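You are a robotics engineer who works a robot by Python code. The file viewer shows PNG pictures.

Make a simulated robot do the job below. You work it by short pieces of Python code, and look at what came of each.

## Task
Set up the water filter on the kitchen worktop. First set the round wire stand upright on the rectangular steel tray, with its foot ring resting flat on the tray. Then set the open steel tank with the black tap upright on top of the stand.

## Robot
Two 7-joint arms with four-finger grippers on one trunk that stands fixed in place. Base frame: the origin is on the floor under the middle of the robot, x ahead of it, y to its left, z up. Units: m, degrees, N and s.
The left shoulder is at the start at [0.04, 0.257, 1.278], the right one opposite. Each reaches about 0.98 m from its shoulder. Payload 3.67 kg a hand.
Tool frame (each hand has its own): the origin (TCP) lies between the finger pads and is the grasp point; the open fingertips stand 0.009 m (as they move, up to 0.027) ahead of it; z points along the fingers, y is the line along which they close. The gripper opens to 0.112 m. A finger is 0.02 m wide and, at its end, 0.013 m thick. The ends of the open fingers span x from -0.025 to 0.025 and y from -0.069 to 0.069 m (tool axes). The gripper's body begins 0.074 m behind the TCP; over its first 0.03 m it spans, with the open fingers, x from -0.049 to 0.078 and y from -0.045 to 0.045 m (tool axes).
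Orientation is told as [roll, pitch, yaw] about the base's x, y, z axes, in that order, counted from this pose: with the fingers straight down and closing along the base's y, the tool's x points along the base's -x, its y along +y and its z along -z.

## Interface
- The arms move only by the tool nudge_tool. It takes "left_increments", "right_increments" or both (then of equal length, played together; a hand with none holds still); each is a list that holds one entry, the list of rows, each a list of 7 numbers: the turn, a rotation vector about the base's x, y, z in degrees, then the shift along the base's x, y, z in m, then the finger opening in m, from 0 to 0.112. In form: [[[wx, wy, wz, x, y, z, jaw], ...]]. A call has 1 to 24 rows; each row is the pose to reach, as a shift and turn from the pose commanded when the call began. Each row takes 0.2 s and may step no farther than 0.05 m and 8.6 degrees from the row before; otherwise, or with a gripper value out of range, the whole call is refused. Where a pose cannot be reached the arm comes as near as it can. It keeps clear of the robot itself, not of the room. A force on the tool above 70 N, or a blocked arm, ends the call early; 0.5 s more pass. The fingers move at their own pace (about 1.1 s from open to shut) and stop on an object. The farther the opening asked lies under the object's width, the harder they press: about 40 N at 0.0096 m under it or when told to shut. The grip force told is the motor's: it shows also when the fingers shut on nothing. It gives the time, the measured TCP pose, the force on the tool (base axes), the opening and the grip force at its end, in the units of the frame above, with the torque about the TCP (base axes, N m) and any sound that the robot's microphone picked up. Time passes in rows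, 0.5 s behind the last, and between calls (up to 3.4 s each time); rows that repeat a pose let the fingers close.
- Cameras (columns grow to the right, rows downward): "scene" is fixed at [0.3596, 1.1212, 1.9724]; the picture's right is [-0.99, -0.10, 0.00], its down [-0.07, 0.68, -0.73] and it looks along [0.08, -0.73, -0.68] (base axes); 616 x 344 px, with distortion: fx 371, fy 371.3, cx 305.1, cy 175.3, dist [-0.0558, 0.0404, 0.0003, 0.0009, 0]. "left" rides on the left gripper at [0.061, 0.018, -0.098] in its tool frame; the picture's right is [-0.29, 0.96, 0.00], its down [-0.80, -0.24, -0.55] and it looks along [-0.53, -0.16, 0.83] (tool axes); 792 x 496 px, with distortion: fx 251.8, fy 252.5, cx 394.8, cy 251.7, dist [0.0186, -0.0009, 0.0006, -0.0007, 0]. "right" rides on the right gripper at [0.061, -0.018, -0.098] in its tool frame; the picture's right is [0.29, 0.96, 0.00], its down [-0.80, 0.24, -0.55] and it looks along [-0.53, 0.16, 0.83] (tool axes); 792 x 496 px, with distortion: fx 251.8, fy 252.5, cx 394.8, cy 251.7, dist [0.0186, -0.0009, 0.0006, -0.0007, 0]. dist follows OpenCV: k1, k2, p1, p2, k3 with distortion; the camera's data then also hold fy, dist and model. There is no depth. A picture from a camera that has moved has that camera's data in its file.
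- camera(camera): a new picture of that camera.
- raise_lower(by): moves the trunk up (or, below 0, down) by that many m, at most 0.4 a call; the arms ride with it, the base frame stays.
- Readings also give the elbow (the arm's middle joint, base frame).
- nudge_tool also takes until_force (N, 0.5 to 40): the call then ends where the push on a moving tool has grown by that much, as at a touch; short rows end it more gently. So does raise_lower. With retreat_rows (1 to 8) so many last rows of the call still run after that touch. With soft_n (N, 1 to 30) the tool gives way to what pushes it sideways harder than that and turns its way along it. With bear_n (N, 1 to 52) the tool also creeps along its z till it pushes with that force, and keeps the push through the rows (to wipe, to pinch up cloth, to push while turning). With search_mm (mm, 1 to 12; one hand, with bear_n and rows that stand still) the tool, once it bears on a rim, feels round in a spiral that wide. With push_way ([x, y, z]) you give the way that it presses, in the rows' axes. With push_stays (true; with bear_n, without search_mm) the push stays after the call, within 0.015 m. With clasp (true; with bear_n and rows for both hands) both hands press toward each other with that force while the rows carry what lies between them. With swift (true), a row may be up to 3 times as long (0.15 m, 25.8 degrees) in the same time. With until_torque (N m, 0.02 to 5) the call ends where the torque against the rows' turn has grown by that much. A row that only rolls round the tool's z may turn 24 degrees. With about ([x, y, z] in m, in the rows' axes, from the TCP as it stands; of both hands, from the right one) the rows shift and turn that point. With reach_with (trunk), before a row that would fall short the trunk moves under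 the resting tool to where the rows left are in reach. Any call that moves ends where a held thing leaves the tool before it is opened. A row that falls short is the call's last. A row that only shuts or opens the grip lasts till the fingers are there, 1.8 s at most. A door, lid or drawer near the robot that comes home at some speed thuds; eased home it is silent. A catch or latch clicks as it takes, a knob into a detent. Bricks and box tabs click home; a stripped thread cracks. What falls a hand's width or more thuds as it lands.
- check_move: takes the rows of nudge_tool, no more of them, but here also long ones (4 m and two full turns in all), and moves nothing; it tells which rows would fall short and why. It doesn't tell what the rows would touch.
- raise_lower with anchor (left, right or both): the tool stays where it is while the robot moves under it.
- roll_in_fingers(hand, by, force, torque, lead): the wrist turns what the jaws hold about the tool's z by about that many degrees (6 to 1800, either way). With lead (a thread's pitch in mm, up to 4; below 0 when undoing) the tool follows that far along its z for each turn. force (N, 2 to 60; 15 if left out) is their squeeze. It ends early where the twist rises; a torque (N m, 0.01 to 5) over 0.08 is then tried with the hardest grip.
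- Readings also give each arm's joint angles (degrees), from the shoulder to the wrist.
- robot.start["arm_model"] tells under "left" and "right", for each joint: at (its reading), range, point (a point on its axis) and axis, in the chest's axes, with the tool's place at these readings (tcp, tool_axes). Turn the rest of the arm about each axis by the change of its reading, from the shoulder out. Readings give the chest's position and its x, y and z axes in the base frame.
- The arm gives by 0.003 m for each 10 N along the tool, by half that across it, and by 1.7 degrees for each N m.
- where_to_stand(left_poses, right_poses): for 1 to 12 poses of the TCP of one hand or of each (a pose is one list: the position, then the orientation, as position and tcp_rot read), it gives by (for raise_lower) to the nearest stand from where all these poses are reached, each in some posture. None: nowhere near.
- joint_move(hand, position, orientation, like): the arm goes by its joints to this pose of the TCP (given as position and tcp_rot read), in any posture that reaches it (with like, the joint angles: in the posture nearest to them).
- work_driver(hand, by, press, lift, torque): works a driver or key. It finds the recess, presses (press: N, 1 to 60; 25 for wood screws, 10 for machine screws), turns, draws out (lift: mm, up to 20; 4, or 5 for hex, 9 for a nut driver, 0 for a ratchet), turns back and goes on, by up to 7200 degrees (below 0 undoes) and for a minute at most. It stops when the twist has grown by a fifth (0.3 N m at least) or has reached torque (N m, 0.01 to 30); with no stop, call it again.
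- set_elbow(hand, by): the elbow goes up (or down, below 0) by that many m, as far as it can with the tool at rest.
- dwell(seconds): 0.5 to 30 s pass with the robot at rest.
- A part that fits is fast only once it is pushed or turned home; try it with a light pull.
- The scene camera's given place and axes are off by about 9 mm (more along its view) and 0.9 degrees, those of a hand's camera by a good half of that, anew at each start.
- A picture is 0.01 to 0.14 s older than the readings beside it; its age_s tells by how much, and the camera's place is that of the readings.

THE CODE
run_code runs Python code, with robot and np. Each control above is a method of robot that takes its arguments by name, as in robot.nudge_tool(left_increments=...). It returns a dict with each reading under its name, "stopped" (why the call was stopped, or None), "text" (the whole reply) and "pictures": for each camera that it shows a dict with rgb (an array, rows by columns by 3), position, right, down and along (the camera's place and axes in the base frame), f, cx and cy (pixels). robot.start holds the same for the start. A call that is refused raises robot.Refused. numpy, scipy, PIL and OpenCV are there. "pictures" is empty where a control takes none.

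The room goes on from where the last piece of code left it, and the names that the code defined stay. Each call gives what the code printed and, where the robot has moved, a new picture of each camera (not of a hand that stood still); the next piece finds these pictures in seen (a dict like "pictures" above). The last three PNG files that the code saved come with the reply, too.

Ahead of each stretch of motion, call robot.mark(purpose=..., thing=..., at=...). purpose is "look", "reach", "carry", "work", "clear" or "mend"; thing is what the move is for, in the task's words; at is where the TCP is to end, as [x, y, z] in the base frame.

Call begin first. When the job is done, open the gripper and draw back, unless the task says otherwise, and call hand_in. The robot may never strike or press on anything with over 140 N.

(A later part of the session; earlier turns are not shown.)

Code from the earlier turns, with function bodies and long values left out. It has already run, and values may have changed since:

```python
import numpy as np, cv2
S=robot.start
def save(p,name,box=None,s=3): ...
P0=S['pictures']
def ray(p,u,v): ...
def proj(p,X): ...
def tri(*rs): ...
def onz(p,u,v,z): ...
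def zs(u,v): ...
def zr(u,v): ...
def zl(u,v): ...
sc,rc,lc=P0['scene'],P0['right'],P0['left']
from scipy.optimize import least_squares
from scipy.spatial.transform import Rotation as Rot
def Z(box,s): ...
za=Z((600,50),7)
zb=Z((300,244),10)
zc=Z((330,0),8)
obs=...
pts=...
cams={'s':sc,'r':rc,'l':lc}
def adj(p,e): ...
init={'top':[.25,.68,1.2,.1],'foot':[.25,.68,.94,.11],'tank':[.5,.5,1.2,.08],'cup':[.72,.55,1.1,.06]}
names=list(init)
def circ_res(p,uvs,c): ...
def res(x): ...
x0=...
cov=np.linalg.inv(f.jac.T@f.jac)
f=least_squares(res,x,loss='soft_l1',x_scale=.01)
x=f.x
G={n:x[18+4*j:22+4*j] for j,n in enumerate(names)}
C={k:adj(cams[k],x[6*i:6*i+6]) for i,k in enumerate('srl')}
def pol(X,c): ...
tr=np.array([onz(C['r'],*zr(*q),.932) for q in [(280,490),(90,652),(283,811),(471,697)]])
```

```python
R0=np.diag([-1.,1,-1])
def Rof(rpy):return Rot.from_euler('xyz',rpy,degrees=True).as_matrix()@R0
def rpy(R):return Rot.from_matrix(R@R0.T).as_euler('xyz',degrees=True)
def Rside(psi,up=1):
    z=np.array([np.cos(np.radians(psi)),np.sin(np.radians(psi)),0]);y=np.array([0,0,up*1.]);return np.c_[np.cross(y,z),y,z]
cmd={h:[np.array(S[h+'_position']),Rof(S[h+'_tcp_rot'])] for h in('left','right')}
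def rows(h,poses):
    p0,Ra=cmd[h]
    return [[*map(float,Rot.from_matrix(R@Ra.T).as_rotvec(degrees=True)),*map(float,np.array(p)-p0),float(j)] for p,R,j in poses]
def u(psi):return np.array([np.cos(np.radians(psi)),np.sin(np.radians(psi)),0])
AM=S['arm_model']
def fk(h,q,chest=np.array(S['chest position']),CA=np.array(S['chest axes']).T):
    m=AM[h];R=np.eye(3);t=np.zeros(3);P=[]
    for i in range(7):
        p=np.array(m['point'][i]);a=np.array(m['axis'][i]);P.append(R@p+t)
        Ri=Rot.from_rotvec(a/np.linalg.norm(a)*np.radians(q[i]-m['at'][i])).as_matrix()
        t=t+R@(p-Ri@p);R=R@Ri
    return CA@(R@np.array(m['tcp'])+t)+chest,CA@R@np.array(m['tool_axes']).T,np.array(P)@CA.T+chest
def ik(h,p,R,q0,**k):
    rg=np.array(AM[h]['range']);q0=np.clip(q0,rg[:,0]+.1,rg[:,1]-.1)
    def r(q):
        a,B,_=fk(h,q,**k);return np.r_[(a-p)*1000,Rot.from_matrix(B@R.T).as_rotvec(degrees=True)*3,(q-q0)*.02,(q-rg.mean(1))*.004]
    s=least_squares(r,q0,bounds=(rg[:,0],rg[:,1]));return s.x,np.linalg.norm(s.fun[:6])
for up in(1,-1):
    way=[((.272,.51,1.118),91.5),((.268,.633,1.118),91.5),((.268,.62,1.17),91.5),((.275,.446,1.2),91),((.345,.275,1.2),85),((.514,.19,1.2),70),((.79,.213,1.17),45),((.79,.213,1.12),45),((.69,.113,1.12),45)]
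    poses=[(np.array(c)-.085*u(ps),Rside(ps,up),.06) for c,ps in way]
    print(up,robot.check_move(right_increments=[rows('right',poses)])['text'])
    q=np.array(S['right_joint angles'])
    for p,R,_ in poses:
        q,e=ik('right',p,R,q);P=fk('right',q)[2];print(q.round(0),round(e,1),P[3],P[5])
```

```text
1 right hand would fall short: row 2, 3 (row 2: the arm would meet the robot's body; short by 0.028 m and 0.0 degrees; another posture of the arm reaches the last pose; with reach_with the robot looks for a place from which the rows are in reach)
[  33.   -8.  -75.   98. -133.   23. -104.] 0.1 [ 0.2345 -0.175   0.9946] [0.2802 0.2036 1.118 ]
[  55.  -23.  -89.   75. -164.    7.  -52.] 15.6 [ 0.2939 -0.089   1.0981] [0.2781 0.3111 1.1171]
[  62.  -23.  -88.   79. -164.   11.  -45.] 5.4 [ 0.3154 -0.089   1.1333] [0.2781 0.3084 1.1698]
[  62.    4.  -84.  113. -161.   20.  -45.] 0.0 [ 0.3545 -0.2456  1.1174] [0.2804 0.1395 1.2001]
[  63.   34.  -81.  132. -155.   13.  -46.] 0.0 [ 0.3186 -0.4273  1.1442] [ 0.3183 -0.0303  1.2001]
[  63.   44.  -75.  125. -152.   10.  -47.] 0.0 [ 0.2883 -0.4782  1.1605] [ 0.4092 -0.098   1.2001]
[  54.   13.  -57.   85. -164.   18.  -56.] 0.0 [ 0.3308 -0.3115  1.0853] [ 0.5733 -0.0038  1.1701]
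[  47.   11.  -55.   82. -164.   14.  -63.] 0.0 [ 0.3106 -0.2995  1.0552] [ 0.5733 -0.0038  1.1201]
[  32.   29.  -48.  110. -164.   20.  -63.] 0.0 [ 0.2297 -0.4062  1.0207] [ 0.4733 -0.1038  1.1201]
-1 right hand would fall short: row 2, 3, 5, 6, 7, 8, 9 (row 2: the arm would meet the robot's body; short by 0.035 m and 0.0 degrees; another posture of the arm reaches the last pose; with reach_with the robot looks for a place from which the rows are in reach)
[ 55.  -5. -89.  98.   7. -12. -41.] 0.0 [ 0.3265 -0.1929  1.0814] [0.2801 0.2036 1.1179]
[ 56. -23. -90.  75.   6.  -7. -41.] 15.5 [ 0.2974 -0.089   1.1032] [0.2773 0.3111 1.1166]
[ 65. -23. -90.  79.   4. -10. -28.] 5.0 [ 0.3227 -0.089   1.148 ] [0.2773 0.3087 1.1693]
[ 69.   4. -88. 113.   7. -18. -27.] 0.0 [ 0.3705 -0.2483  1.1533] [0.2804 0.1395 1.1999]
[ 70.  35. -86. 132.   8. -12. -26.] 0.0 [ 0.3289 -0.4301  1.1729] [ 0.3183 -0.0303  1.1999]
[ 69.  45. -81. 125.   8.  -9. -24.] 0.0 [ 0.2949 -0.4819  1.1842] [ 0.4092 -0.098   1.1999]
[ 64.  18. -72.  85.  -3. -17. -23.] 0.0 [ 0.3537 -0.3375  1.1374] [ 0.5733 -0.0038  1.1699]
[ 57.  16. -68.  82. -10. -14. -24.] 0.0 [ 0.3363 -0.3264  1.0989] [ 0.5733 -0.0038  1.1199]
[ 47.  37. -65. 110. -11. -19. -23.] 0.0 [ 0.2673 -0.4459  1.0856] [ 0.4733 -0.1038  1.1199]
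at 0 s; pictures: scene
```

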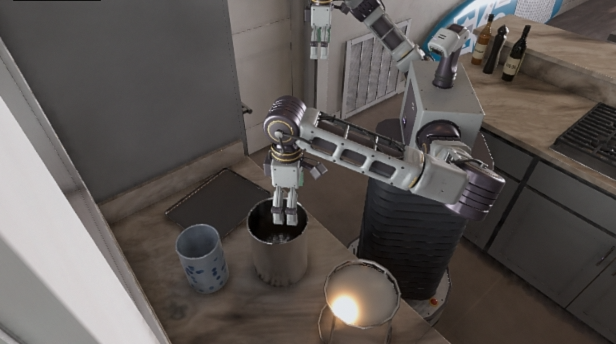

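```python
from scipy.spatial.transform import Slerp
def sl(Ra,Rb,t):return Rot.from_rotvec(Rot.from_matrix(Rb@Ra.T).as_rotvec()*t).as_matrix()@Ra
cs=np.array([.2683,.6327,1.118])
for up in(1,-1):
  for ps in(-15,2,15):
    Rg=Rside(ps,up);Ra=cmd['left'][1]
    poses=[(np.array([.33,.58,1.32]),sl(Ra,Rg,.3),.06),(np.array([.2,.61,1.27]),sl(Ra,Rg,.6),.06),(cs-.15*u(ps)+[0,0,.07],sl(Ra,Rg,.9),.06),(cs-.15*u(ps),Rg,.06),(cs-.085*u(ps),Rg,.06)]
    way=[((.3,.62,1.3),ps),((.4,.54,1.39),ps),((.55,.42,1.39),5),((.72,.27,1.39),5),((.79,.213,1.28),5),((.79,.213,1.12),5),((.72,.207,1.12),5)]
    poses+=[(np.array(c)-.085*u(p_),Rside(p_,up),.06) for c,p_ in way]
    print(up,ps,robot.check_move(left_increments=[rows('left',poses)])['text'])
    q=np.array(S['left_joint angles'])
    for p,R,_ in poses:
        q,e=ik('left',p,R,q);P=fk('left',q)[2];print(q.round(0),round(e,1),P[3],P[5])
```

```text
0064] [0.0171 0.5767 1.3927]
[ 164.  147.  -75.  101.  106. -115. -126.] 65.0 [-0.0424  0.4746  1.0127] [-0.0733  0.7738  1.2776]
[ 150.  147.  -88.   81.  125. -115. -158.] 86.6 [-0.1007  0.4754  1.0392] [-0.0463  0.8537  1.16  ]
[ 110.  147. -105.   95.  157.  -79. -172.] 67.8 [-0.2184  0.4745  1.1759] [0.02   0.7957 1.1502]
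[ 170.  147.  -84.  114.  111. -100. -122.] 18.9 [-0.011   0.4754  1.0055] [0.0082 0.7171 1.3246]
[ 169.  142.  -97.  129.  103.  -78. -107.] 0.0 [-0.0046  0.4977  1.0238] [0.1039 0.6193 1.39  ]
[132. 113. -99. 144.  52. -49. -45.] 20.7 [-0.037   0.5926  1.2007] [0.2554 0.4143 1.409 ]
[115.  68. -98. 128.  19. -65.  -6.] 0.0 [0.1889 0.5708 1.3407] [0.4147 0.2433 1.39  ]
[ 100.   54. -101.  117.    2.  -67.    5.] 0.0 [0.2696 0.523  1.3123] [0.4847 0.1863 1.28  ]
[  84.   51. -106.  112.  -18.  -69.   18.] 0.0 [0.2837 0.5101 1.244 ] [0.4847 0.1863 1.12  ]
[  81.   56. -104.  124.  -21.  -76.   16.] 0.0 [0.2579 0.5312 1.2337] [0.4147 0.1803 1.12  ]
1 2 left hand would fall short: row 2, 3, 4, 5, 6, 7, 8, 9, 10, 11, 12 (row 2: joint 2, 4, 6 at its end (1 is at the shoulder); short by 0.01 m and 2.0 degrees; another posture of the arm reaches the last pose; with reach_with the robot looks for a place from which the rows are in reach)
[ 56. 138. -35. 125. 110. -75. -18.] 0.0 [-0.1515  0.5051  1.4401] [0.2424 0.5175 1.5136]
[ 168.  147.  -84.  142.   72. -115.  -69.] 6.7 [-0.0213  0.4753  1.0076] [0.0333 0.538  1.3997]
[ 167.  147.  -72.  116.   96. -115. -112.] 106.8 [-0.0316  0.4742  1.0092] [-0.0728  0.6912  1.3436]
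[ 157.  147.  -81.   93.  111. -115. -143.] 148.0 [-0.0746  0.4752  1.0254] [-0.0489  0.8141  1.2377]
[ 165.  147.  -87.   98.  103. -115. -139.] 138.1 [-0.0323  0.4755  1.0104] [0.0096 0.7979 1.2447]
[ 170.  147.  -81.  127.   98.  -99. -110.] 47.5 [-0.0127  0.4752  1.0057] [-0.0009  0.6413  1.3702]
[170. 147. -96. 144.  83. -76. -93.] 0.0 [-0.0054  0.4763  1.0053] [0.0937 0.5292 1.39  ]
[130. 113. -97. 144.  52. -49. -44.] 20.7 [-0.0401  0.5929  1.2054] [0.2554 0.4143 1.409 ]
[113.  68. -97. 128.  19. -65.  -7.] 0.0 [0.1899 0.571  1.3375] [0.4147 0.2433 1.39  ]
[ 99.  54. -99. 117.   2. -67.   5.] 0.0 [0.2697 0.5234 1.308 ] [0.4847 0.1863 1.28  ]
[  83.   51. -104.  112.  -18.  -69.   18.] 0.0 [0.2824 0.5108 1.24  ] [0.4847 0.1863 1.12  ]
[  79.   56. -103.  124.  -21.  -76.   15.] 0.0 [0.2564 0.5317 1.23  ] [0.4147 0.1803 1.12  ]
1 15 left hand would fall short: row 2, 3, 4, 5, 6, 7, 8, 9, 10, 11, 12 (row 2: joint 2, 4 at its end (1 is at the shoulder); short by 0.042 m and 9.0 degrees; another posture of the arm reaches the last pose; with reach_with the robot looks for a place from which the rows are in reach)
[ 53. 138. -33. 125. 108. -77. -13.] 0.0 [-0.1418  0.507   1.4481] [0.2534 0.5073 1.5147]
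[ 159.  147.  -82.  144.   70. -110.  -63.] 12.6 [-0.0651  0.4752  1.0213] [0.0454 0.5262 1.4032]
[ 165.  147.  -72.  132.   88. -115.  -95.] 128.0 [-0.0409  0.4741  1.0118] [-0.0431  0.5939  1.3943]
[ 161.  147.  -78.  113.   97. -115. -120.] 184.6 [-0.0546  0.4749  1.017 ] [-0.0333  0.7169  1.3358]
[ 167.  147.  -86.  114.   90. -115. -120.] 167.4 [-0.024   0.4754  1.0083] [0.0211 0.7185 1.3238]
[ 170.  147.  -81.  139.   84. -100.  -97.] 60.7 [-0.0128  0.4752  1.0057] [0.0113 0.5625 1.3961]
[150. 139. -87. 144.  83. -68. -81.] 36.0 [-0.0826  0.5101  1.0649] [0.1037 0.5101 1.4198]
[114. 113. -84. 144.  51. -44. -40.] 20.7 [-0.0591  0.5931  1.2364] [0.2554 0.4143 1.409 ]
[103.  68. -86. 128.  18. -66. -10.] 0.0 [0.1964 0.5712 1.3159] [0.4147 0.2433 1.39  ]
[ 90.  55. -90. 117.   0. -67.  -0.] 0.0 [0.27   0.5248 1.2788] [0.4847 0.1863 1.28  ]
[ 75.  52. -95. 112. -20. -67.  13.] 0.0 [0.2733 0.5139 1.2129] [0.4847 0.1863 1.12  ]
[ 71.  57. -94. 124. -23. -74.  11.] 0.0 [0.2464 0.534  1.2052] [0.4147 0.1803 1.12  ]
-1 -15 left hand would fall short: row 3, 4, 5, 6, 7, 8, 9 (row 3: joint 2, 6 at its end (1 is at the shoulder); short by 0.079 m and 21.0 degrees; another posture of the arm reaches the last pose; with reach_with the robot looks for a place from which the rows are in reach)
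[ 51. 133. -42. 105. 144. -83.   4.] 0.0 [-0.1195  0.5287  1.4368] [0.2534 0.6532 1.5145]
[101. 147. -74. 113. 141. -87.  13.] 0.0 [-0.2342  0.4744  1.233 ] [0.0464 0.7119 1.3928]
[ 155.  147.  -79.   95.  118. -115.   34.] 45.8 [-0.0807  0.475   1.0281] [-0.0576  0.8024  1.2581]
[ 150.  147.  -88.   81.  125. -115.   22.] 86.6 [-0.1007  0.4754  1.0392] [-0.0463  0.8538  1.1599]
[ 104.  147. -108.   96.  164.  -77.   -7.] 55.4 [-0.2271  0.4741  1.2004] [0.0132 0.7876 1.1326]
[ 170.  147.  -84.  114.  111. -100.   58.] 18.9 [-0.011   0.4754  1.0055] [0.0082 0.7172 1.3246]
[168. 142. -96. 129. 104. -78.  73.] 0.0 [-0.0078  0.498   1.0247] [0.1039 0.6193 1.39  ]
[ 133.  113. -100.  144.   52.  -50.  135.] 20.7 [-0.0363  0.5925  1.1995] [0.2554 0.4144 1.409 ]
[110.  68. -94. 128.  18. -66. 172.] 0.0 [0.1918 0.5712 1.331 ] [0.4147 0.2433 1.3899]
[ 77.  54. -75. 117.  -2. -67. 172.] 0.0 [0.2696 0.5211 1.2317] [0.4847 0.1863 1.2799]
[ 41.  46. -56. 112. -28. -59. 172.] 0.0 [0.2256 0.4906 1.0893] [0.4847 0.1863 1.1199]
[ 33.  50. -53. 124. -30. -65. 171.] 0.0 [0.1898 0.51   1.0827] [0.4147 0.1803 1.1199]
-1 2 left hand would fall short: row 3, 4, 5, 6, 7, 8, 9, 10, 11, 12 (row 3: joint 2, 6 at its end (1 is at the shoulder); short by 0.097 m and 30.0 degrees; another posture of the arm reaches the last pose; with reach_with the robot looks for a place from which the rows are in reach)
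[ 54. 136. -43. 109. 142. -78.   7.] 0.0 [-0.1353  0.5187  1.4369] [0.2392 0.6396 1.513 ]
[128. 147. -76. 120. 121. -94.  30.] 0.1 [-0.1826  0.4746  1.112 ] [0.0253 0.6764 1.3889]
[ 161.  147.  -75.  108.  108. -115.   47.] 93.8 [-0.0562  0.4745  1.0173] [-0.064   0.7384  1.3189]
[ 157.  147.  -81.   93.  111. -115.   37.] 148.0 [-0.0746  0.4752  1.0254] [-0.0489  0.8142  1.2376]
[ 165.  147.  -87.   98.  103. -115.   41.] 138.1 [-0.0323  0.4755  1.0104] [0.0096 0.798  1.2446]
[170. 147. -81. 127.  98. -99.  70.] 47.5 [-0.0127  0.4752  1.0057] [-0.0009  0.6414  1.3702]
[170. 147. -96. 144.  83. -76.  87.] 0.0 [-0.0042  0.4762  1.0049] [0.0937 0.5293 1.39  ]
[131. 113. -98. 144.  52. -49. 135.] 20.7 [-0.0385  0.5927  1.2028] [0.2554 0.4144 1.409 ]
[110.  68. -94. 128.  18. -66. 172.] 0.0 [0.1918 0.5712 1.331 ] [0.4147 0.2433 1.3899]
[ 77.  54. -75. 117.  -2. -67. 172.] 0.0 [0.2696 0.5211 1.2317] [0.4847 0.1863 1.2799]
[ 41.  46. -56. 112. -28. -59. 172.] 0.0 [0.2256 0.4906 1.0893] [0.4847 0.1863 1.1199]
[ 33.  50. -53. 124. -30. -65. 171.] 0.0 [0.1898 0.51   1.0827] [0.4147 0.1803 1.1199]
-1 15 left hand would fall short: row 3, 4, 5, 6, 7, 8, 9, 10, 11, 12 (row 3: joint 2, 6 at its end (1 is at the shoulder); short by 0.106 m and 36.0 degrees; another posture of the arm reaches the last pose; with reach_with the robot looks for a place from which the rows are in reach)
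[ 55. 138. -44. 112. 140. -75.  10.] 0.0 [-0.1466  0.5108  1.437 ] [0.2295 0.6276 1.5116]
[ 148.  147.  -78.  125.  106. -103.   39.] 0.1 [-0.1119  0.4749  1.0457] [0.0143 0.6464 1.3852]
[ 165.  147.  -72.  122.   99. -115.   61.] 120.9 [-0.0426  0.4742  1.0124] [-0.0556  0.6561  1.3693]
[ 161.  147.  -78.  113.   97. -115.   60.] 184.6 [-0.0546  0.4749  1.017 ] [-0.0334  0.717   1.3357]
[ 167.  147.  -86.  114.   90. -115.   60.] 167.4 [-0.024   0.4754  1.0083] [0.0211 0.7186 1.3237]
[ 170.  147.  -81.  139.   84. -100.   83.] 60.7 [-0.0128  0.4752  1.0057] [0.0113 0.5625 1.3961]
[151. 139. -87. 144.  83. -68.  99.] 36.0 [-0.0814  0.5101  1.0642] [0.1037 0.5102 1.4197]
[116. 113. -85. 144.  51. -45. 140.] 20.7 [-0.0578  0.5932  1.2339] [0.2553 0.4144 1.409 ]
[103.  68. -86. 128.  18. -66. 169.] 0.0 [0.1964 0.5712 1.3155] [0.4147 0.2433 1.3899]
[ 77.  54. -75. 117.  -2. -67. 172.] 0.0 [0.2696 0.5211 1.2317] [0.4847 0.1863 1.2799]
[ 41.  46. -56. 112. -28. -59. 172.] 0.0 [0.2256 0.4906 1.0893] [0.4847 0.1863 1.1199]
[ 33.  50. -53. 124. -30. -65. 171.] 0.0 [0.1898 0.51   1.0827] [0.4147 0.1803 1.1199]
at 0 s; pictures: scene
```

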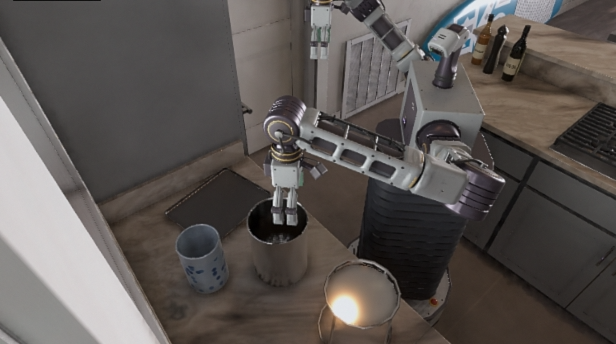

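```python
def ikm(h,p,R,q0,dz=0,w=.05):
    rg=np.array(AM[h]['range']);q0=np.clip(q0,rg[:,0]+.1,rg[:,1]-.1);ch=np.array(S['chest position'])+[0,0,dz];qs=np.array(S[h+'_joint angles'])
    def r(q):
        a,B,_=fk(h,q,chest=ch);return np.r_[(a-p)*1000,Rot.from_matrix(B@R.T).as_rotvec(degrees=True)*5,(q-qs)*.01,np.maximum(0,15-np.minimum(q-rg[:,0],rg[:,1]-q))*.3]
    s=least_squares(r,q0,bounds=(rg[:,0],rg[:,1]),max_nfev=60);return s.x,np.linalg.norm(s.fun[:6]),fk(h,s.x,chest=ch)[2]
rng=np.random.default_rng(0)
def sols(h,p,R,dz=0,n=8):
    rg=np.array(AM[h]['range']);out=[]
    for i in range(n):
        q,e,P=ikm(h,p,R,np.array(S[h+'_joint angles']) if i==0 else rng.uniform(rg[:,0],rg[:,1])*.7,dz)
        if e<2 and not any(np.abs(q-o[0]).max()<10 for o in out):out.append((q,P))
    return out
for ps in(-15,2,18):
  for up in(1,-1):
    for q,P in sols('left',cs-.085*u(ps),Rside(ps,up)):print('edge',ps,up,q.round(0),P[3].round(2),P[5].round(2))
def Rleg(psi,pit):
    z=u(psi)*np.cos(np.radians(pit))+[0,0,-np.sin(np.radians(pit))];y=u(psi+90);return np.c_[np.cross(y,z),y,z]
for az in(-43.5,46.5,136.5,-133.5):
  for pit in(45,):
    for fl in(1,-1):
        p=cs+.097*u(az)+[0,0,-.06];R=Rleg(az+180,pit)@np.diag([fl,fl,1.])
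        for q,P in sols('left',p,R,n=5):print('leg',az,pit,fl,q.round(0),P[3].round(2),P[5].round(2))
```

```text
edge -15 1 [ -13.   10.   94.  110.  110. -100. -150.] [-0.04  0.35  0.95] [-0.03  0.71  1.12]
edge -15 1 [-51.  12.  79. 110. -40.  73.  11.] [-0.22  0.36  1.06] [-0.03  0.71  1.12]
edge -15 -1 [-29.  10.  88. 110. 121. -88.  24.] [-0.12  0.35  0.98] [-0.03  0.71  1.12]
edge -15 -1 [   6.  130. -101.  110. -110. -100.  -72.] [0.01 0.55 1.48] [-0.03  0.71  1.12]
edge 2 1 [  -1.  134. -101.  125.   86.  100.  -81.] [0.04 0.53 1.5 ] [-0.04  0.62  1.12]
edge 2 1 [-51.  -2.  78. 125. -47.  56.  15.] [-0.23  0.28  1.05] [-0.04  0.62  1.12]
edge 2 1 [ -15.   -4.   95.  125.  105.  -85. -149.] [-0.05  0.26  0.94] [-0.04  0.62  1.12]
edge 2 -1 [-13.  -4.  96. 125. 104. -86.  32.] [-0.04  0.27  0.94] [-0.04  0.62  1.12]
edge 2 -1 [-36.  -4.  85. 125. 119. -68.  24.] [-0.16  0.26  0.99] [-0.04  0.62  1.12]
edge 2 -1 [162.  47.  86. 125.  93. 111.  99.] [0.11 0.54 1.48] [-0.04  0.62  1.12]
edge 18 1 [  -5.  136.  -99.  138.  -78. -101.   91.] [0.06 0.52 1.51] [-0.02  0.54  1.12]
edge 18 1 [-53. -14.  74. 138. -57.  38.  18.] [-0.23  0.2   1.06] [-0.02  0.54  1.12]
edge 18 1 [  21.  -11.  111.  138.   79. -101. -149.] [0.15 0.22 0.95] [-0.02  0.54  1.12]
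edge 18 -1 [ -4. 137. -99. 138. 101. 101.  91.] [0.05 0.52 1.51] [-0.02  0.54  1.12]
edge 18 -1 [  -5.  136.  -99.  138.  -78. -101.  -89.] [0.06 0.52 1.51] [-0.02  0.54  1.12]
edge 18 -1 [-53. -14.  74. 138. 123. -38.  19.] [-0.23  0.2   1.06] [-0.02  0.54  1.12]
edge 18 -1 [161.  44.  89. 138. 107. 110.  94.] [0.11 0.53 1.49] [-0.02  0.54  1.12]
leg -43.5 45 1 [-23. 133.  -9. 114. 103. -87. 161.] [0.16 0.52 1.48] [0.45 0.46 1.21]
leg -43.5 45 1 [129. -15. 139. 114.  -4.  46. -67.] [0.32 0.19 1.48] [0.45 0.46 1.21]
leg -43.5 45 -1 [ -20.  119.   -3.  114.   93. -100.  -17.] [0.13 0.57 1.42] [0.45 0.46 1.21]
leg -43.5 45 -1 [  34.  -16.   41.  114.  -88. -107. -123.] [0.25 0.18 1.01] [0.45 0.46 1.21]
leg -43.5 45 -1 [-23. 133.  -9. 114. -77.  87. 161.] [0.16 0.52 1.48] [0.45 0.46 1.21]
leg 46.5 45 1 [ -40.  110.    2.   57.  137. -112. -167.] [0.14 0.59 1.35] [0.44 0.82 1.21]
leg 46.5 45 1 [ 109.   31.  123.   57. -150. -107.  154.] [0.32 0.46 1.35] [0.44 0.82 1.21]
leg 46.5 45 -1 [ -42.  119.  -12.   57.  151. -107.    6.] [0.17 0.57 1.38] [0.44 0.82 1.21]
leg 46.5 45 -1 [114.  35. 130.  57.  21. 105. 158.] [0.3  0.48 1.37] [0.44 0.82 1.21]
leg 46.5 45 -1 [ 109.   31.  123.   57. -151. -107.  -26.] [0.32 0.46 1.35] [0.44 0.82 1.21]
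leg 136.5 45 1 [ -52.   39.   80.   95.  108. -102.  -79.] [-0.16  0.5   1.12] [0.08 0.81 1.21]
leg 136.5 45 1 [ 10. 134. -86.  95.  22.  70.  39.] [0.   0.53 1.5 ] [0.08 0.81 1.21]
leg 136.5 45 1 [127.  40. 100.  95.  70. 100.  12.] [0.24 0.51 1.42] [0.08 0.81 1.21]
leg 136.5 45 -1 [ 71. 135. -96.  95. 149. -73.  78.] [-0.17  0.53  1.35] [0.08 0.81 1.21]
leg 136.5 45 -1 [-52.  39.  80.  95. -72. 102. -79.] [-0.16  0.5   1.12] [0.08 0.81 1.21]
leg 136.5 45 -1 [ -52.   39.   80.   95.  108. -102.  101.] [-0.16  0.5   1.12] [0.08 0.81 1.21]
leg 136.5 45 -1 [  24.  133.  -88.   95.   11.   68. -132.] [-0.05  0.53  1.48] [0.08 0.81 1.21]
at 0 s; pictures: none, as the robot has not moved
```

```python
ps=5;Rg=Rside(ps,-1);qs=np.array(S['left_joint angles'])
pre=cs-.165*u(ps)+[0,0,.06]
qe,e=ik('left',pre,Rg,np.array([-45,5,85,125,122,-68,24.]));print(qe.round(0),e,pre)
path=[]
for t in np.linspace(0,1,21)[1:]:
    p,R,P=fk('left',qs+(qe-qs)*t);path.append((p,R,.07))
    a=cmd['left'][0];d=(pre-a)/np.linalg.norm(pre-a)
    print(p.round(3),R[:,2].round(2),P[3].round(2),P[5].round(2),round(np.linalg.norm(np.cross(p-a,d)),3))
print(robot.check_move(left_increments=[rows('left',path+[(cs-.085*u(ps),Rg,.07)])])['text'])
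q=qe
way=[(cs-.05*u(ps),ps),(cs,ps),(cs+[0,0,.1],ps),((.33,.64,1.33),ps),((.45,.61,1.385),2),((.6,.53,1.385),0),((.72,.4,1.385),-2),((.78,.27,1.37),-3),((.79,.213,1.28),-3),((.79,.213,1.12),-3),((.72,.217,1.12),-3)]
for c,p_ in way:
    q,e=ik('left',np.array(c)-.085*u(p_),Rside(p_,-1),q);P=fk('left',q)[2];print(q.round(0),round(e,1),P[3].round(2),P[5].round(2))
```

```text
[-43.  -8.  97. 128. 130. -70.  28.] 0.0024176245572606254 [0.1039 0.6183 1.178 ]
[0.463 0.533 1.328] [ 0.04 -0.11 -0.99] [0.08 0.58 1.41] [0.45 0.56 1.55] 0.029
[0.469 0.518 1.307] [ 0.08 -0.23 -0.97] [0.08 0.59 1.37] [0.45 0.57 1.52] 0.055
[0.471 0.505 1.291] [ 0.13 -0.34 -0.93] [0.08 0.6  1.34] [0.44 0.58 1.5 ] 0.076
[0.471 0.494 1.278] [ 0.17 -0.44 -0.88] [0.07 0.61 1.3 ] [0.43 0.59 1.47] 0.091
[0.468 0.488 1.268] [ 0.22 -0.54 -0.81] [0.06 0.61 1.26] [0.42 0.61 1.45] 0.102
[0.462 0.485 1.261] [ 0.28 -0.62 -0.74] [0.05 0.61 1.23] [0.4  0.62 1.42] 0.108
[0.455 0.486 1.256] [ 0.34 -0.68 -0.65] [0.04 0.6  1.19] [0.38 0.64 1.4 ] 0.109
[0.444 0.491 1.251] [ 0.4  -0.73 -0.56] [0.02 0.59 1.16] [0.36 0.65 1.37] 0.107
[0.431 0.499 1.246] [ 0.47 -0.75 -0.47] [0.01 0.58 1.13] [0.33 0.67 1.35] 0.102
[0.416 0.511 1.242] [ 0.54 -0.76 -0.37] [-0.01  0.56  1.1 ] [0.3  0.68 1.32] 0.095
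[0.397 0.524 1.236] [ 0.61 -0.74 -0.28] [-0.04  0.54  1.08] [0.26 0.69 1.3 ] 0.087
[0.375 0.539 1.23 ] [ 0.68 -0.7  -0.2 ] [-0.06  0.51  1.06] [0.22 0.69 1.28] 0.078
[0.35  0.555 1.223] [ 0.75 -0.65 -0.13] [-0.08  0.49  1.04] [0.18 0.7  1.25] 0.07
[0.322 0.57  1.215] [ 0.81 -0.58 -0.07] [-0.1   0.46  1.02] [0.14 0.7  1.23] 0.062
[0.291 0.585 1.207] [ 0.87 -0.49 -0.03] [-0.12  0.42  1.01] [0.1  0.69 1.21] 0.055
[0.257 0.597 1.199] [ 0.92 -0.39  0.01] [-0.14  0.39  1.01] [0.05 0.68 1.2 ] 0.047
[0.221 0.607 1.192] [ 0.96 -0.27  0.03] [-0.16  0.35  1.01] [0.01 0.67 1.19] 0.039
[0.183 0.614 1.185] [ 0.99 -0.16  0.03] [-0.18  0.32  1.01] [-0.04  0.65  1.18] 0.029
[0.144 0.618 1.181] [ 1.   -0.04  0.02] [-0.19  0.28  1.01] [-0.08  0.63  1.18] 0.016
[0.104 0.618 1.178] [ 1.    0.09 -0.  ] [-0.2   0.24  1.02] [-0.12  0.6   1.18] 0.0
every row is in reach
[-38. -10.  90. 126. 123. -70.  22.] 0.0 [-0.18  0.23  1.  ] [-0.09  0.6   1.12]
[-35.  -7.  85. 128. 117. -65.  25.] 0.0 [-0.16  0.25  0.99] [-0.04  0.61  1.12]
[-39.   1.  94. 133. 118. -62.  40.] 0.0 [-0.18  0.3   1.01] [-0.04  0.61  1.22]
[-43.  21.  98. 133. 111. -55.  62.] 0.0 [-0.18  0.41  1.05] [0.02 0.61 1.33]
[-44.  41.  90. 131.  95. -46.  81.] 0.0 [-0.13  0.51  1.1 ] [0.14 0.6  1.38]
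[-37.  62.  68. 128.  63. -37. 110.] 0.0 [-0.03  0.58  1.16] [0.29 0.53 1.38]
[-43.  91.  59. 123.  28. -35. 158.] 0.0 [0.08 0.61 1.29] [0.41 0.41 1.38]
[-66. 112.  77. 118.  18. -47. 172.] 4.5 [0.19 0.57 1.34] [0.47 0.29 1.38]
[-66. 120.  70. 117.  19. -49. 172.] 35.2 [0.23 0.55 1.35] [0.49 0.24 1.32]
[-66. 122.  55. 115.  18. -41. 172.] 80.5 [0.24 0.54 1.35] [0.5  0.26 1.23]
[-66. 111.  54. 128.  11. -45. 172.] 75.7 [0.19 0.58 1.32] [0.42 0.27 1.22]
at 0 s; pictures: scene
```

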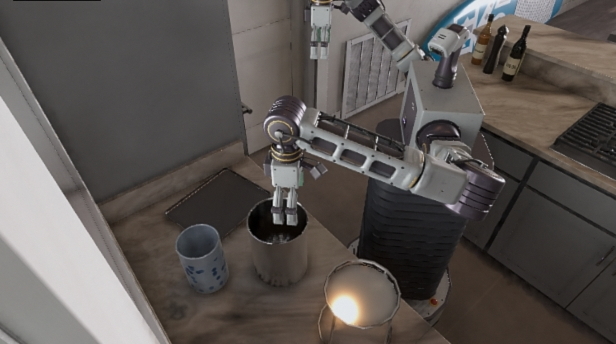

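```python
for up,q7 in((1,-152),(-1,28)):
    ps=5;Rg=Rside(ps,up)
    pre=cs-.165*u(ps)+[0,0,.06]
    qe,e=ik('left',pre,Rg,np.array([-43,-8,97,128,130,-70,q7*1.]));print(qe.round(0),e,pre)
    path=[]
    for t in np.linspace(0,1,11)[1:]:
        p,R,P=fk('left',qs+(qe-qs)*t);path.append((p,R,.07))
    way=[(cs-.07*u(ps),ps),(cs,ps),(cs+[0,0,.1],ps),((.33,.64,1.33),ps),((.45,.61,1.385),5),((.6,.53,1.385),6),((.72,.4,1.385),8),((.78,.27,1.37),10),((.79,.213,1.28),10),((.79,.213,1.12),10),((.72,.2,1.12),10)]
    poses=path+[(np.array(c)-.085*u(p_),Rside(p_,up),.06) for c,p_ in way]
    r=robot.check_move(left_increments=[rows('left',poses)]);print({k:v for k,v in r.items() if k!='pictures'})
    if up==1:
      q=qe
      for c,p_ in way:
        q,e=ik('left',np.array(c)-.085*u(p_),Rside(p_,up),q);P=fk('left',q)[2];print(q.round(0),round(e,1),P[3].round(2),P[5].round(2))
```

```text
[ -40.   -8.   99.  128.  128.  -72. -151.] 0.001127692583112573 [0.1039 0.6183 1.178 ]
{'stopped': None, 'text': 'every row is in reach', 'every row is in reach': ''}
[ -35.  -11.   94.  125.  122.  -75. -157.] 0.0 [-0.16  0.22  0.99] [-0.11  0.6   1.12]
[ -30.   -7.   88.  128.  113.  -69. -153.] 0.0 [-0.14  0.25  0.97] [-0.04  0.61  1.12]
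[ -32.    2.   95.  133.  114.  -68. -137.] 0.0 [-0.15  0.3   0.98] [-0.04  0.61  1.22]
[ -34.   22.   97.  133.  105.  -62. -115.] 0.0 [-0.14  0.42  1.02] [0.02 0.61 1.33]
[-33.  40.  85. 133.  85. -53. -94.] 0.0 [-0.09  0.51  1.07] [0.14 0.58 1.38]
[-25.  60.  58. 132.  49. -46. -62.] 0.0 [-0.01  0.58  1.13] [0.3  0.5  1.38]
[-39.  98.  53. 125.  20. -51. -10.] 0.0 [0.1  0.6  1.33] [0.42 0.36 1.38]
[-49. 126.  57. 117.  18. -65.   9.] 0.0 [0.22 0.52 1.42] [0.48 0.22 1.37]
[-58. 137.  54. 115.  10. -73.  21.] 0.0 [0.28 0.48 1.41] [0.49 0.16 1.28]
[-66. 147.  40. 111.  -1. -78.  41.] 4.3 [0.33 0.43 1.38] [0.49 0.16 1.12]
[-65. 146.  39. 122.  -1. -89.  41.] 0.0 [0.33 0.43 1.38] [0.42 0.15 1.12]
[-42.  -8.  98. 128. 129. -71.  28.] 0.0007683201953744116 [0.1039 0.6183 1.178 ]
{'stopped': None, 'text': 'every row is in reach', 'every row is in reach': ''}
at 0 s; pictures: scene
```

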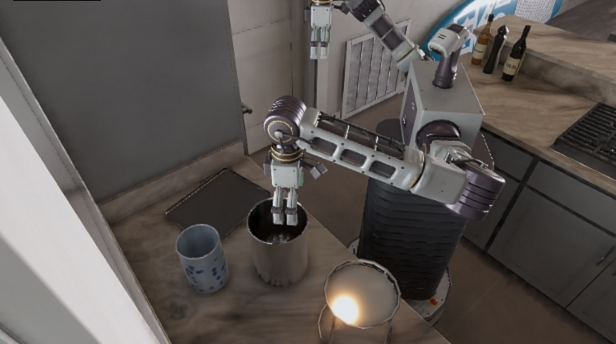

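```python
from scipy.interpolate import PchipInterpolator,CubicSpline
from scipy.spatial.transform import RotationSpline
def spline(h,way,vmax=.04,wmax=7.,n=None,ease=.2):
    W=[(cmd[h][0],cmd[h][1],jaw[h])]+list(way)
    P=np.array([w[0] for w in W],float);Rs=Rot.from_matrix([w[1] for w in W]);J=[w[2] for w in W]
    d=np.maximum(np.linalg.norm(np.diff(P,axis=0),axis=1)/vmax,np.degrees((Rs[1:]*Rs[:-1].inv()).magnitude())/wmax)+1e-6
    s=np.r_[0,np.cumsum(d)];fp=PchipInterpolator(s,P);fr=RotationSpline(s,Rs)
    ss=np.linspace(0,s[-1],400);Pp=fp(ss);Rr=fr(ss)
    L=np.r_[0,np.cumsum(np.maximum(np.linalg.norm(np.diff(Pp,axis=0),axis=1)/vmax,np.degrees((Rr[1:]*Rr[:-1].inv()).magnitude())/wmax)+1e-9)]
    if n is None:n=int(np.ceil(L[-1]/(1-ease)))
    tt=np.linspace(0,1,1001);v=np.clip(np.minimum(tt,1-tt)/ease,0,1)+.15;c=np.cumsum(v);c=(c-c[0])/(c[-1]-c[0])
    sk=np.interp(np.interp(np.arange(1,n+1)/n,tt,c)*L[-1],L,ss)
    return [(fp(a),fr(a).as_matrix(),float(np.interp(a,s,J))) for a in sk]
jaw={'left':.112,'right':.112}
def steps(h,poses):
    W=[cmd[h]]+poses
    return len(poses),max(np.linalg.norm(b[0]-a[0]) for a,b in zip(W,W[1:])),max(np.degrees(Rot.from_matrix(b[1]@a[1].T).magnitude()) for a,b in zip(W,W[1:]))
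def handpts(j):
    w=j/2+.015
    return np.array([[x,y,z] for x in(-.025,.025) for y in(-w,w) for z in(.027,0)]+[[x,y,-.035] for x in(-.025,.025) for y in(-w-.012,w+.012)]+[[x,y,z] for x in(-.055,.078) for y in(-.048,.048) for z in(-.074,-.15)]+[[.115,y,-.11] for y in(-.02,.05)]+[[x,y,-.23] for x in(-.05,.05) for y in(-.05,.05)])
def dcyl(X,c,r,top):
    a=np.maximum(np.hypot(X[:,0]-c[0],X[:,1]-c[1])-r,0);b=np.maximum(X[:,2]-top,0);return round(float(np.hypot(a,b).min()),3)
last=S
def go(h,poses,**k):
    global last
    r=robot.nudge_tool(**{h+'_increments':[rows(h,poses)]},**k);last=r
    if r['stopped']: cmd[h]=[np.array(r[h+'_position']),Rof(r[h+'_tcp_rot'])]
    else: cmd[h]=[np.array(poses[-1][0]),poses[-1][1]]
    jaw[h]=poses[-1][2];print(r['text']);return r
ps=5;Rg=Rside(ps,-1)
pre=cs-.165*u(ps)+[0,0,.08]
qe,e=ik('left',pre,Rg,np.array([-43,-8,97,128,130,-70,28.]))
way=[]
for t in(.15,.3,.45,.6,.75,.87,.96):
    p,R,P=fk('left',qs+(qe-qs)*t);way.append((p+[0,0,.02*min(1,t*3)],R,max(.065,.112-t*.1)))
way+=[(cs-.165*u(ps)+[0,0,.055],Rg,.065),(cs-.165*u(ps)+[0,0,.004],Rg,.065)]
poses=spline('left',way,n=24,ease=.13);print(steps('left',poses))
for p,R,j in poses:
    X=handpts(j)@R.T+p;print(p.round(3),R[:,2].round(2),dcyl(X,G['tank'],.09,1.153),dcyl(X,cs,.1,1.128))
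print(robot.check_move(left_increments=[rows('left',poses)])['text'])
ct=np.array([.5137,.4459,1.1513])
def Rdown(yaw):return Rof([0,0,yaw])
w2=[(cs,ps),(cs+[0,0,.1],ps),((.33,.64,1.33),ps),((.45,.61,1.385),5),((.6,.53,1.385),6),((.72,.4,1.385),8),((.78,.27,1.37),10),((.79,.213,1.28),10),((.79,.213,1.12),10),((.72,.2,1.12),10)]
full=poses[3::4]+[(np.array(c)-.085*u(p_),Rside(p_,-1),.06) for c,p_ in w2]
Ra=Rside(10,-1);Rb=Rdown(100)
full+=[(np.array([.6,.22,1.24]),sl(Ra,Rb,.35),.06),(np.array([.5,.35,1.26]),sl(Ra,Rb,.8),.06),(ct-.086*u(10)+[0,0,.07],Rb,.06),(ct-.086*u(10)+[0,0,-.02],Rb,.06),(ct-.086*u(10)+[0,0,.2],Rb,.06),(np.array([.705,.213,1.36]),Rdown(90),.06),(np.array([.705,.213,1.42]),Rdown(90),.06)]
print(robot.check_move(left_increments=[rows('left',full)])['text'])
```

```text
(24, np.float64(0.04038208790104279), np.float64(7.38452813196406))
[0.461 0.546 1.343] [ 0.01 -0.03 -1.  ] 0.165 0.198
[0.465 0.535 1.332] [ 0.04 -0.1  -0.99] 0.158 0.186
[0.469 0.52  1.318] [ 0.08 -0.19 -0.98] 0.136 0.173
[0.471 0.506 1.306] [ 0.12 -0.31 -0.94] 0.111 0.164
[0.47  0.496 1.298] [ 0.17 -0.42 -0.89] 0.093 0.159
[0.467 0.488 1.292] [ 0.22 -0.52 -0.83] 0.081 0.157
[0.463 0.484 1.288] [ 0.28 -0.6  -0.75] 0.074 0.156
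[0.456 0.486 1.284] [ 0.34 -0.67 -0.67] 0.069 0.149
[0.444 0.491 1.281] [ 0.4  -0.71 -0.57] 0.066 0.133
[0.431 0.498 1.278] [ 0.47 -0.74 -0.48] 0.065 0.118
[0.415 0.509 1.274] [ 0.54 -0.75 -0.38] 0.065 0.104
[0.395 0.524 1.269] [ 0.62 -0.73 -0.29] 0.072 0.089
[0.373 0.54  1.264] [ 0.69 -0.7  -0.21] 0.085 0.076
[0.347 0.556 1.258] [ 0.76 -0.64 -0.14] 0.104 0.064
[0.317 0.572 1.25 ] [ 0.82 -0.56 -0.08] 0.129 0.061
[0.286 0.586 1.243] [ 0.88 -0.47 -0.03] 0.157 0.053
[0.25  0.599 1.236] [ 0.93 -0.37  0.  ] 0.188 0.045
[0.213 0.609 1.229] [ 0.97 -0.26  0.02] 0.222 0.038
[0.175 0.615 1.225] [ 0.99 -0.14  0.03] 0.256 0.045
[0.136 0.619 1.22 ] [ 1.   -0.01  0.02] 0.291 0.046
[0.108 0.618 1.19 ] [1.   0.07 0.  ] 0.315 0.038
[0.104 0.618 1.156] [ 1.    0.09 -0.  ] 0.319 0.04
[0.104 0.618 1.133] [ 1.    0.09 -0.  ] 0.319 0.04
[0.104 0.618 1.122] [1.   0.09 0.  ] 0.319 0.04
every row is in reach
left hand would fall short: row 23 (row 23: joint 6 at its end (1 is at the shoulder); short by 0.009 m and 0.0 degrees; the last pose is in reach with the trunk moved by 0.05 m; with reach_with the robot looks for a place from which the rows are in reach)
at 0 s; pictures: scene
```

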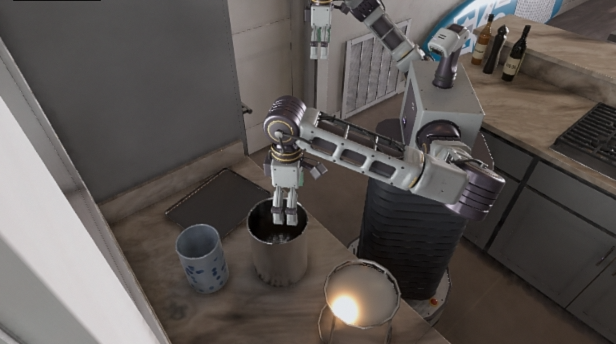

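```python
q=qs;mn=9
for p,R,j in poses:
    q,e=ik('left',p,R,q);P=fk('left',q)[2];F=np.linspace(P[3],P[5],20);d=min(dcyl(F,cs,.1,1.128),dcyl(F,ct,.09,1.153));mn=min(mn,d)
print(q.round(0),P[3],mn)
if mn>.085:
    robot.mark(purpose='reach',thing='round wire stand',at=list(map(float,cs-.085*u(ps))))
    r=go('left',poses)
```

```text
[  -5.   -3.  112.  125.  104. -102.   34.] [-0.      0.2685  0.9275] 0.047
at 0 s; pictures: none, as the robot has not moved
```

```python
pre=cs-.165*u(ps)+[0,0,.115]
qe,e=ik('left',pre,Rg,np.array([-46,-3,100,130,130,-66,34.]));print(qe.round(0),e)
ok=True
for t in np.linspace(0,1,21)[1:]:
    p,R,P=fk('left',qs+(qe-qs)*t);F=np.linspace(P[3],P[5],20);X=handpts(.112)@R.T+p
    a=(dcyl(F,cs,.1,1.128),dcyl(X,ct,.09,1.153),dcyl(X,cs,.1,1.128));print(p.round(3),P[3].round(2),a)
    ok&=a[0]>.085 and min(a[1:])>.025
if ok:
    robot.mark(purpose='reach',thing='round wire stand',at=list(map(float,cs-.085*u(ps))))
    r=robot.joint_move(hand='left',position=list(map(float,pre)),orientation=list(map(float,rpy(Rg))),like=list(map(float,qe)));print(r['text']);last=r
    cmd['left']=[pre.copy(),Rg]
```

```text
[-45.  -4. 103. 130. 131. -69.  35.] 0.0012337676351431733
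[0.464 0.531 1.33 ] [0.08 0.58 1.41] (0.298, 0.157, 0.183)
[0.469 0.514 1.312] [0.08 0.59 1.38] (0.265, 0.126, 0.166)
[0.472 0.5   1.298] [0.08 0.6  1.34] (0.233, 0.1, 0.156)
[0.471 0.49  1.288] [0.07 0.61 1.31] (0.204, 0.078, 0.15)
[0.468 0.483 1.281] [0.06 0.61 1.27] (0.177, 0.063, 0.146)
[0.462 0.48  1.277] [0.05 0.61 1.24] (0.153, 0.053, 0.142)
[0.454 0.481 1.274] [0.04 0.6  1.2 ] (0.134, 0.047, 0.128)
[0.443 0.487 1.272] [0.02 0.59 1.17] (0.119, 0.042, 0.112)
[0.429 0.496 1.27 ] [0.01 0.58 1.14] (0.109, 0.042, 0.096)
[0.413 0.508 1.268] [-0.01  0.57  1.11] (0.103, 0.047, 0.08)
[0.393 0.522 1.265] [-0.03  0.55  1.09] (0.101, 0.059, 0.066)
[0.371 0.538 1.261] [-0.06  0.52  1.07] (0.104, 0.076, 0.056)
[0.345 0.554 1.257] [-0.08  0.5   1.05] (0.112, 0.099, 0.048)
[0.316 0.57  1.252] [-0.1   0.47  1.04] (0.126, 0.125, 0.041)
[0.285 0.585 1.247] [-0.12  0.44  1.03] (0.145, 0.154, 0.034)
[0.251 0.598 1.242] [-0.15  0.41  1.02] (0.17, 0.186, 0.028)
[0.216 0.608 1.238] [-0.17  0.38  1.02] (0.199, 0.219, 0.024)
[0.179 0.615 1.234] [-0.18  0.34  1.02] (0.232, 0.252, 0.031)
[0.141 0.618 1.233] [-0.2   0.3   1.02] (0.268, 0.286, 0.034)
[0.104 0.618 1.233] [-0.21  0.27  1.03] (0.305, 0.319, 0.053)
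at 0 s; pictures: none, as the robot has not moved
```

```python
pre=cs-.165*u(ps)+[0,0,.12]
robot.mark(purpose='reach',thing='round wire stand',at=list(map(float,cs-.085*u(ps))))
r=robot.joint_move(hand='left',position=list(map(float,pre)),orientation=list(map(float,rpy(Rg))),like=list(map(float,qe)));print(r['text']);last=r
cmd['left']=[pre.copy(),Rg]
if not r['stopped'] and np.linalg.norm(np.array(r['left_position'])-pre)<.006:
    poses=spline('left',[(cs-.165*u(ps)+[0,0,.002],Rg,.07)],vmax=.035);print(steps('left',poses))
    r=go('left',poses)
```

```text
Traceback (most recent call last):
  File "code13", line 4, in <module>
    r=robot.joint_move(hand='left',position=list(map(float,pre)),orientation=list(map(float,rpy(Rg))),like=list(map(float,qe)));print(r['text']);last=r
Refused: it found no way there; nothing moved
at 0 s; pictures: scene
```

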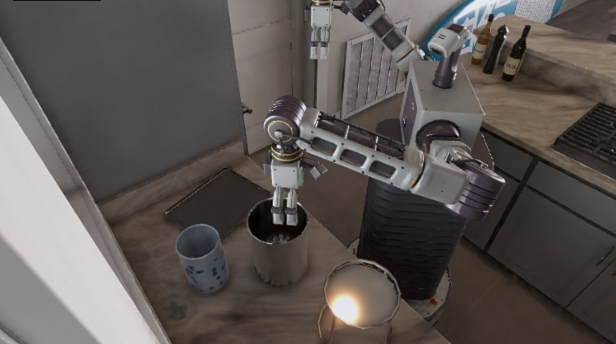

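```python
print(cmd['left'][0])
DZ=.1;dzv=np.array([0,0,DZ]);ch=np.array(S['chest position'])+dzv
ps=3;Rg=Rside(ps,-1)
pre=cs-.165*u(ps)+[0,0,.09]
qe,e=ik('left',pre,Rg,np.array([-48,-3,85,122,130,-66,20.]),chest=ch);print(qe.round(0))
way=[]
for t in(.15,.3,.45,.6,.75,.87,.95):
    p,R,P=fk('left',qs+(qe-qs)*t,chest=ch);way.append((p+[0,0,.015*min(1,t*3)]-dzv,R,max(.07,.112-t*.1)))
way+=[(cs-.165*u(ps)+[0,0,.06]-dzv,Rg,.07),(cs-.165*u(ps)+[0,0,.002]-dzv,Rg,.07)]
poses=spline('left',way,n=24,ease=.13);print(steps('left',poses))
q=qs
for p,R,j in poses:
    X=handpts(j)@R.T+p+dzv;q,e=ik('left',p+dzv,R,q,chest=ch);P=fk('left',q,chest=ch)[2];F=np.linspace(P[3],P[5],20)
    print((p+dzv).round(3),R[:,2].round(2),dcyl(X,G['tank'],.09,1.153),dcyl(X,cs,.1,1.128),dcyl(F,cs,.1,1.128),q.round(0))
print(robot.check_move(left_increments=[rows('left',poses)])['text'])
w2=[(cs,ps),(cs+[0,0,.1],ps),((.33,.64,1.33),ps),((.45,.61,1.385),3),((.6,.54,1.385),3),((.72,.4,1.385),6),((.78,.27,1.37),10),((.79,.213,1.28),10),((.79,.213,1.12),10),((.72,.2,1.12),10)]
rest=[(np.array(c)-.085*u(p_),Rside(p_,-1),.06) for c,p_ in w2]
rest+=[(np.array([.6,.22,1.24]),sl(Ra,Rb,.35),.06),(np.array([.5,.35,1.26]),sl(Ra,Rb,.8),.06),(ct-.086*u(10)+[0,0,.07],Rb,.06),(ct-.086*u(10)+[0,0,-.02],Rb,.06),(ct-.086*u(10)+[0,0,.2],Rb,.06),(np.array([.705,.213,1.36]),Rdown(90),.06),(np.array([.705,.213,1.42]),Rdown(90),.06)]
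full=poses[3::4]+[(p-dzv,R,j) for p,R,j in rest]
print(robot.check_move(left_increments=[rows('left',full)])['text'])
```

```text
[0.4593 0.5522 1.3484]
[-45. -10.  89. 122. 132. -71.  15.]
(24, np.float64(0.042528054685386625), np.float64(7.534357839432681))
[0.461 0.547 1.441] [ 0.01 -0.04 -1.  ] 0.264 0.292 0.421 [  -3.  115.   20.   88.  118. -105.    7.]
[0.465 0.538 1.428] [ 0.03 -0.1  -0.99] 0.252 0.276 0.407 [  -3.  113.   20.   89.  119. -104.    7.]
[0.469 0.525 1.409] [ 0.06 -0.2  -0.98] 0.224 0.255 0.385 [  -2.  109.   20.   90.  121. -101.    7.]
[0.471 0.513 1.39 ] [ 0.1  -0.32 -0.94] 0.194 0.235 0.355 [ -0. 103.  19.  92. 123. -99.   7.]
[0.471 0.504 1.375] [ 0.13 -0.44 -0.89] 0.17 0.22 0.313 [  3.  96.  18.  94. 123. -99.   8.]
[0.468 0.497 1.362] [ 0.18 -0.54 -0.82] 0.151 0.209 0.253 [   5.   85.   22.   95.  119. -101.   11.]
[0.465 0.493 1.351] [ 0.23 -0.63 -0.74] 0.136 0.2 0.201 [   4.   75.   28.   97.  117. -102.   13.]
[0.459 0.494 1.341] [ 0.29 -0.7  -0.65] 0.125 0.191 0.163 [   2.   66.   34.   99.  115. -103.   15.]
[0.448 0.499 1.332] [ 0.35 -0.75 -0.56] 0.116 0.18 0.136 [   0.   59.   40.  101.  114. -103.   17.]
[0.436 0.505 1.322] [ 0.42 -0.78 -0.46] 0.108 0.161 0.117 [  -2.   51.   46.  103.  113. -102.   18.]
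[0.421 0.514 1.313] [ 0.5  -0.79 -0.36] 0.101 0.141 0.105 [  -4.   44.   51.  105.  113. -101.   20.]
[0.402 0.529 1.304] [ 0.58 -0.77 -0.27] 0.099 0.122 0.099 [  -5.   38.   56.  107.  113. -101.   21.]
[0.38  0.543 1.294] [ 0.65 -0.73 -0.18] 0.102 0.105 0.098 [  -7.   32.   62.  109.  112. -100.   22.]
[0.354 0.559 1.283] [ 0.73 -0.67 -0.11] 0.113 0.089 0.101 [ -9.  26.  67. 111. 112. -99.  23.]
[0.324 0.575 1.272] [ 0.8  -0.6  -0.05] 0.132 0.077 0.11 [-10.  21.  73. 113. 112. -98.  25.]
[0.292 0.589 1.261] [ 0.86 -0.5  -0.01] 0.157 0.067 0.128 [-11.  15.  78. 114. 112. -97.  26.]
[0.255 0.602 1.25 ] [ 0.92 -0.4   0.02] 0.187 0.056 0.154 [-13.  10.  84. 116. 112. -96.  27.]
[0.217 0.613 1.24 ] [ 0.96 -0.28  0.03] 0.221 0.047 0.188 [-14.   6.  90. 118. 112. -95.  28.]
[0.175 0.62  1.234] [ 0.99 -0.16  0.03] 0.259 0.05 0.226 [-15.   2.  96. 120. 112. -94.  29.]
[0.135 0.623 1.221] [ 1.   -0.04  0.02] 0.294 0.045 0.263 [-16.  -3. 101. 121. 112. -93.  30.]
[0.106 0.624 1.19 ] [1.   0.04 0.  ] 0.319 0.039 0.285 [-16.  -7. 104. 120. 111. -93.  26.]
[0.104 0.624 1.155] [ 1.    0.06 -0.  ] 0.322 0.04 0.285 [-15.  -9. 104. 117. 109. -94.  21.]
[0.104 0.624 1.131] [ 1.    0.05 -0.  ] 0.322 0.04 0.284 [-14. -10. 103. 115. 109. -95.  18.]
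[0.104 0.624 1.12 ] [1.   0.05 0.  ] 0.322 0.04 0.284 [-14. -10. 103. 114. 108. -95.  16.]
every row is in reach
every row is in reach
at 0 s; pictures: scene
```

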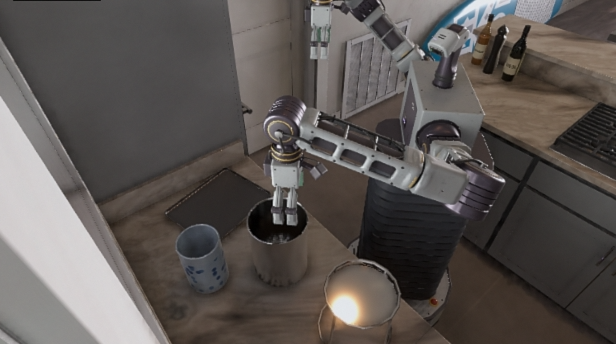

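```python
robot.mark(purpose='reach',thing='round wire stand',at=list(map(float,cs-.085*u(ps))))
r=robot.raise_lower(by=.1);print(r['text'])
for h in cmd:cmd[h][0]=cmd[h][0]+dzv
P1={k:robot.camera(camera=k)['pictures'][k] for k in('scene','left','right')}
if not r['stopped'] and np.linalg.norm(np.array(r['left_position'])-cmd['left'][0])<.005:
    r=go('left',[(p+dzv,R,j) for p,R,j in poses])
```

```text
time_s: 1.8
left_position: [0.4603, 0.5512, 1.4484]
left_tcp_rot: [-0.2, 0.1, -0.1]
left_force: [-1.7, -1.6, 0.6]
left_ft_torque: [0.02, 0.04, -0.01]
left_width: 0.1121
left_gripper_force: 0.1
left_joint angles: [-1.9, 116.1, 20.1, 88.1, 116.7, -106.9, 7.3]
left_elbow: [0.0767, 0.5681, 1.5424]
right_position: [0.4308, 0.0125, 1.5796]
right_tcp_rot: [-0.2, 0.1, 0.0]
right_force: [-0.5, 0.7, 0.2]
right_ft_torque: [0.02, -0.02, -0.02]
right_width: 0.1123
right_gripper_force: 0.1
right_joint angles: [132.0, 15.7, -82.0, 76.6, -51.8, 115.0, -107.3]
right_elbow: [0.2936, -0.3206, 1.6146]
trunk travel left (down, up): [-0.499, 0.015]
chest position: [0.0058, 0.0031, 1.3786]
chest axes: [[1.0, 0.0, -0.0038], [0.0, 1.0, -0.002], [0.0038, 0.002, 1.0]]
time_s: 7.8
left_position: [0.1013, 0.6212, 1.1227]
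left_tcp_rot: [-89.9, 0.3, 93.2]
left_force: [-0.7, -0.2, 0.0]
left_ft_torque: [-0.02, 0.0, -0.02]
left_width: 0.0694
left_gripper_force: 0.1
left_joint angles: [-21.5, -12.1, 98.0, 114.5, 113.5, -89.1, 14.5]
left_elbow: [-0.0903, 0.2142, 1.0569]
right_position: [0.4293, 0.0133, 1.5802]
right_tcp_rot: [-0.2, 0.1, 0.0]
right_force: [0.2, 0.0, -0.6]
right_ft_torque: [0.02, 0.02, -0.01]
right_width: 0.1123
right_gripper_force: 0.0
right_joint angles: [132.1, 15.3, -82.2, 75.8, -51.9, 115.2, -107.7]
right_elbow: [0.2967, -0.3193, 1.6149]
left joints allow a turn about the tool's z of: [190.0, -40.0]
trunk travel left (down, up): [-0.499, 0.015]
chest position: [0.0025, 0.0014, 1.378]
chest axes: [[1.0, 0.0, -0.0019], [0.0, 1.0, -0.0012], [0.0019, 0.0012, 1.0]]
at 8 s; pictures: scene, right, left
```

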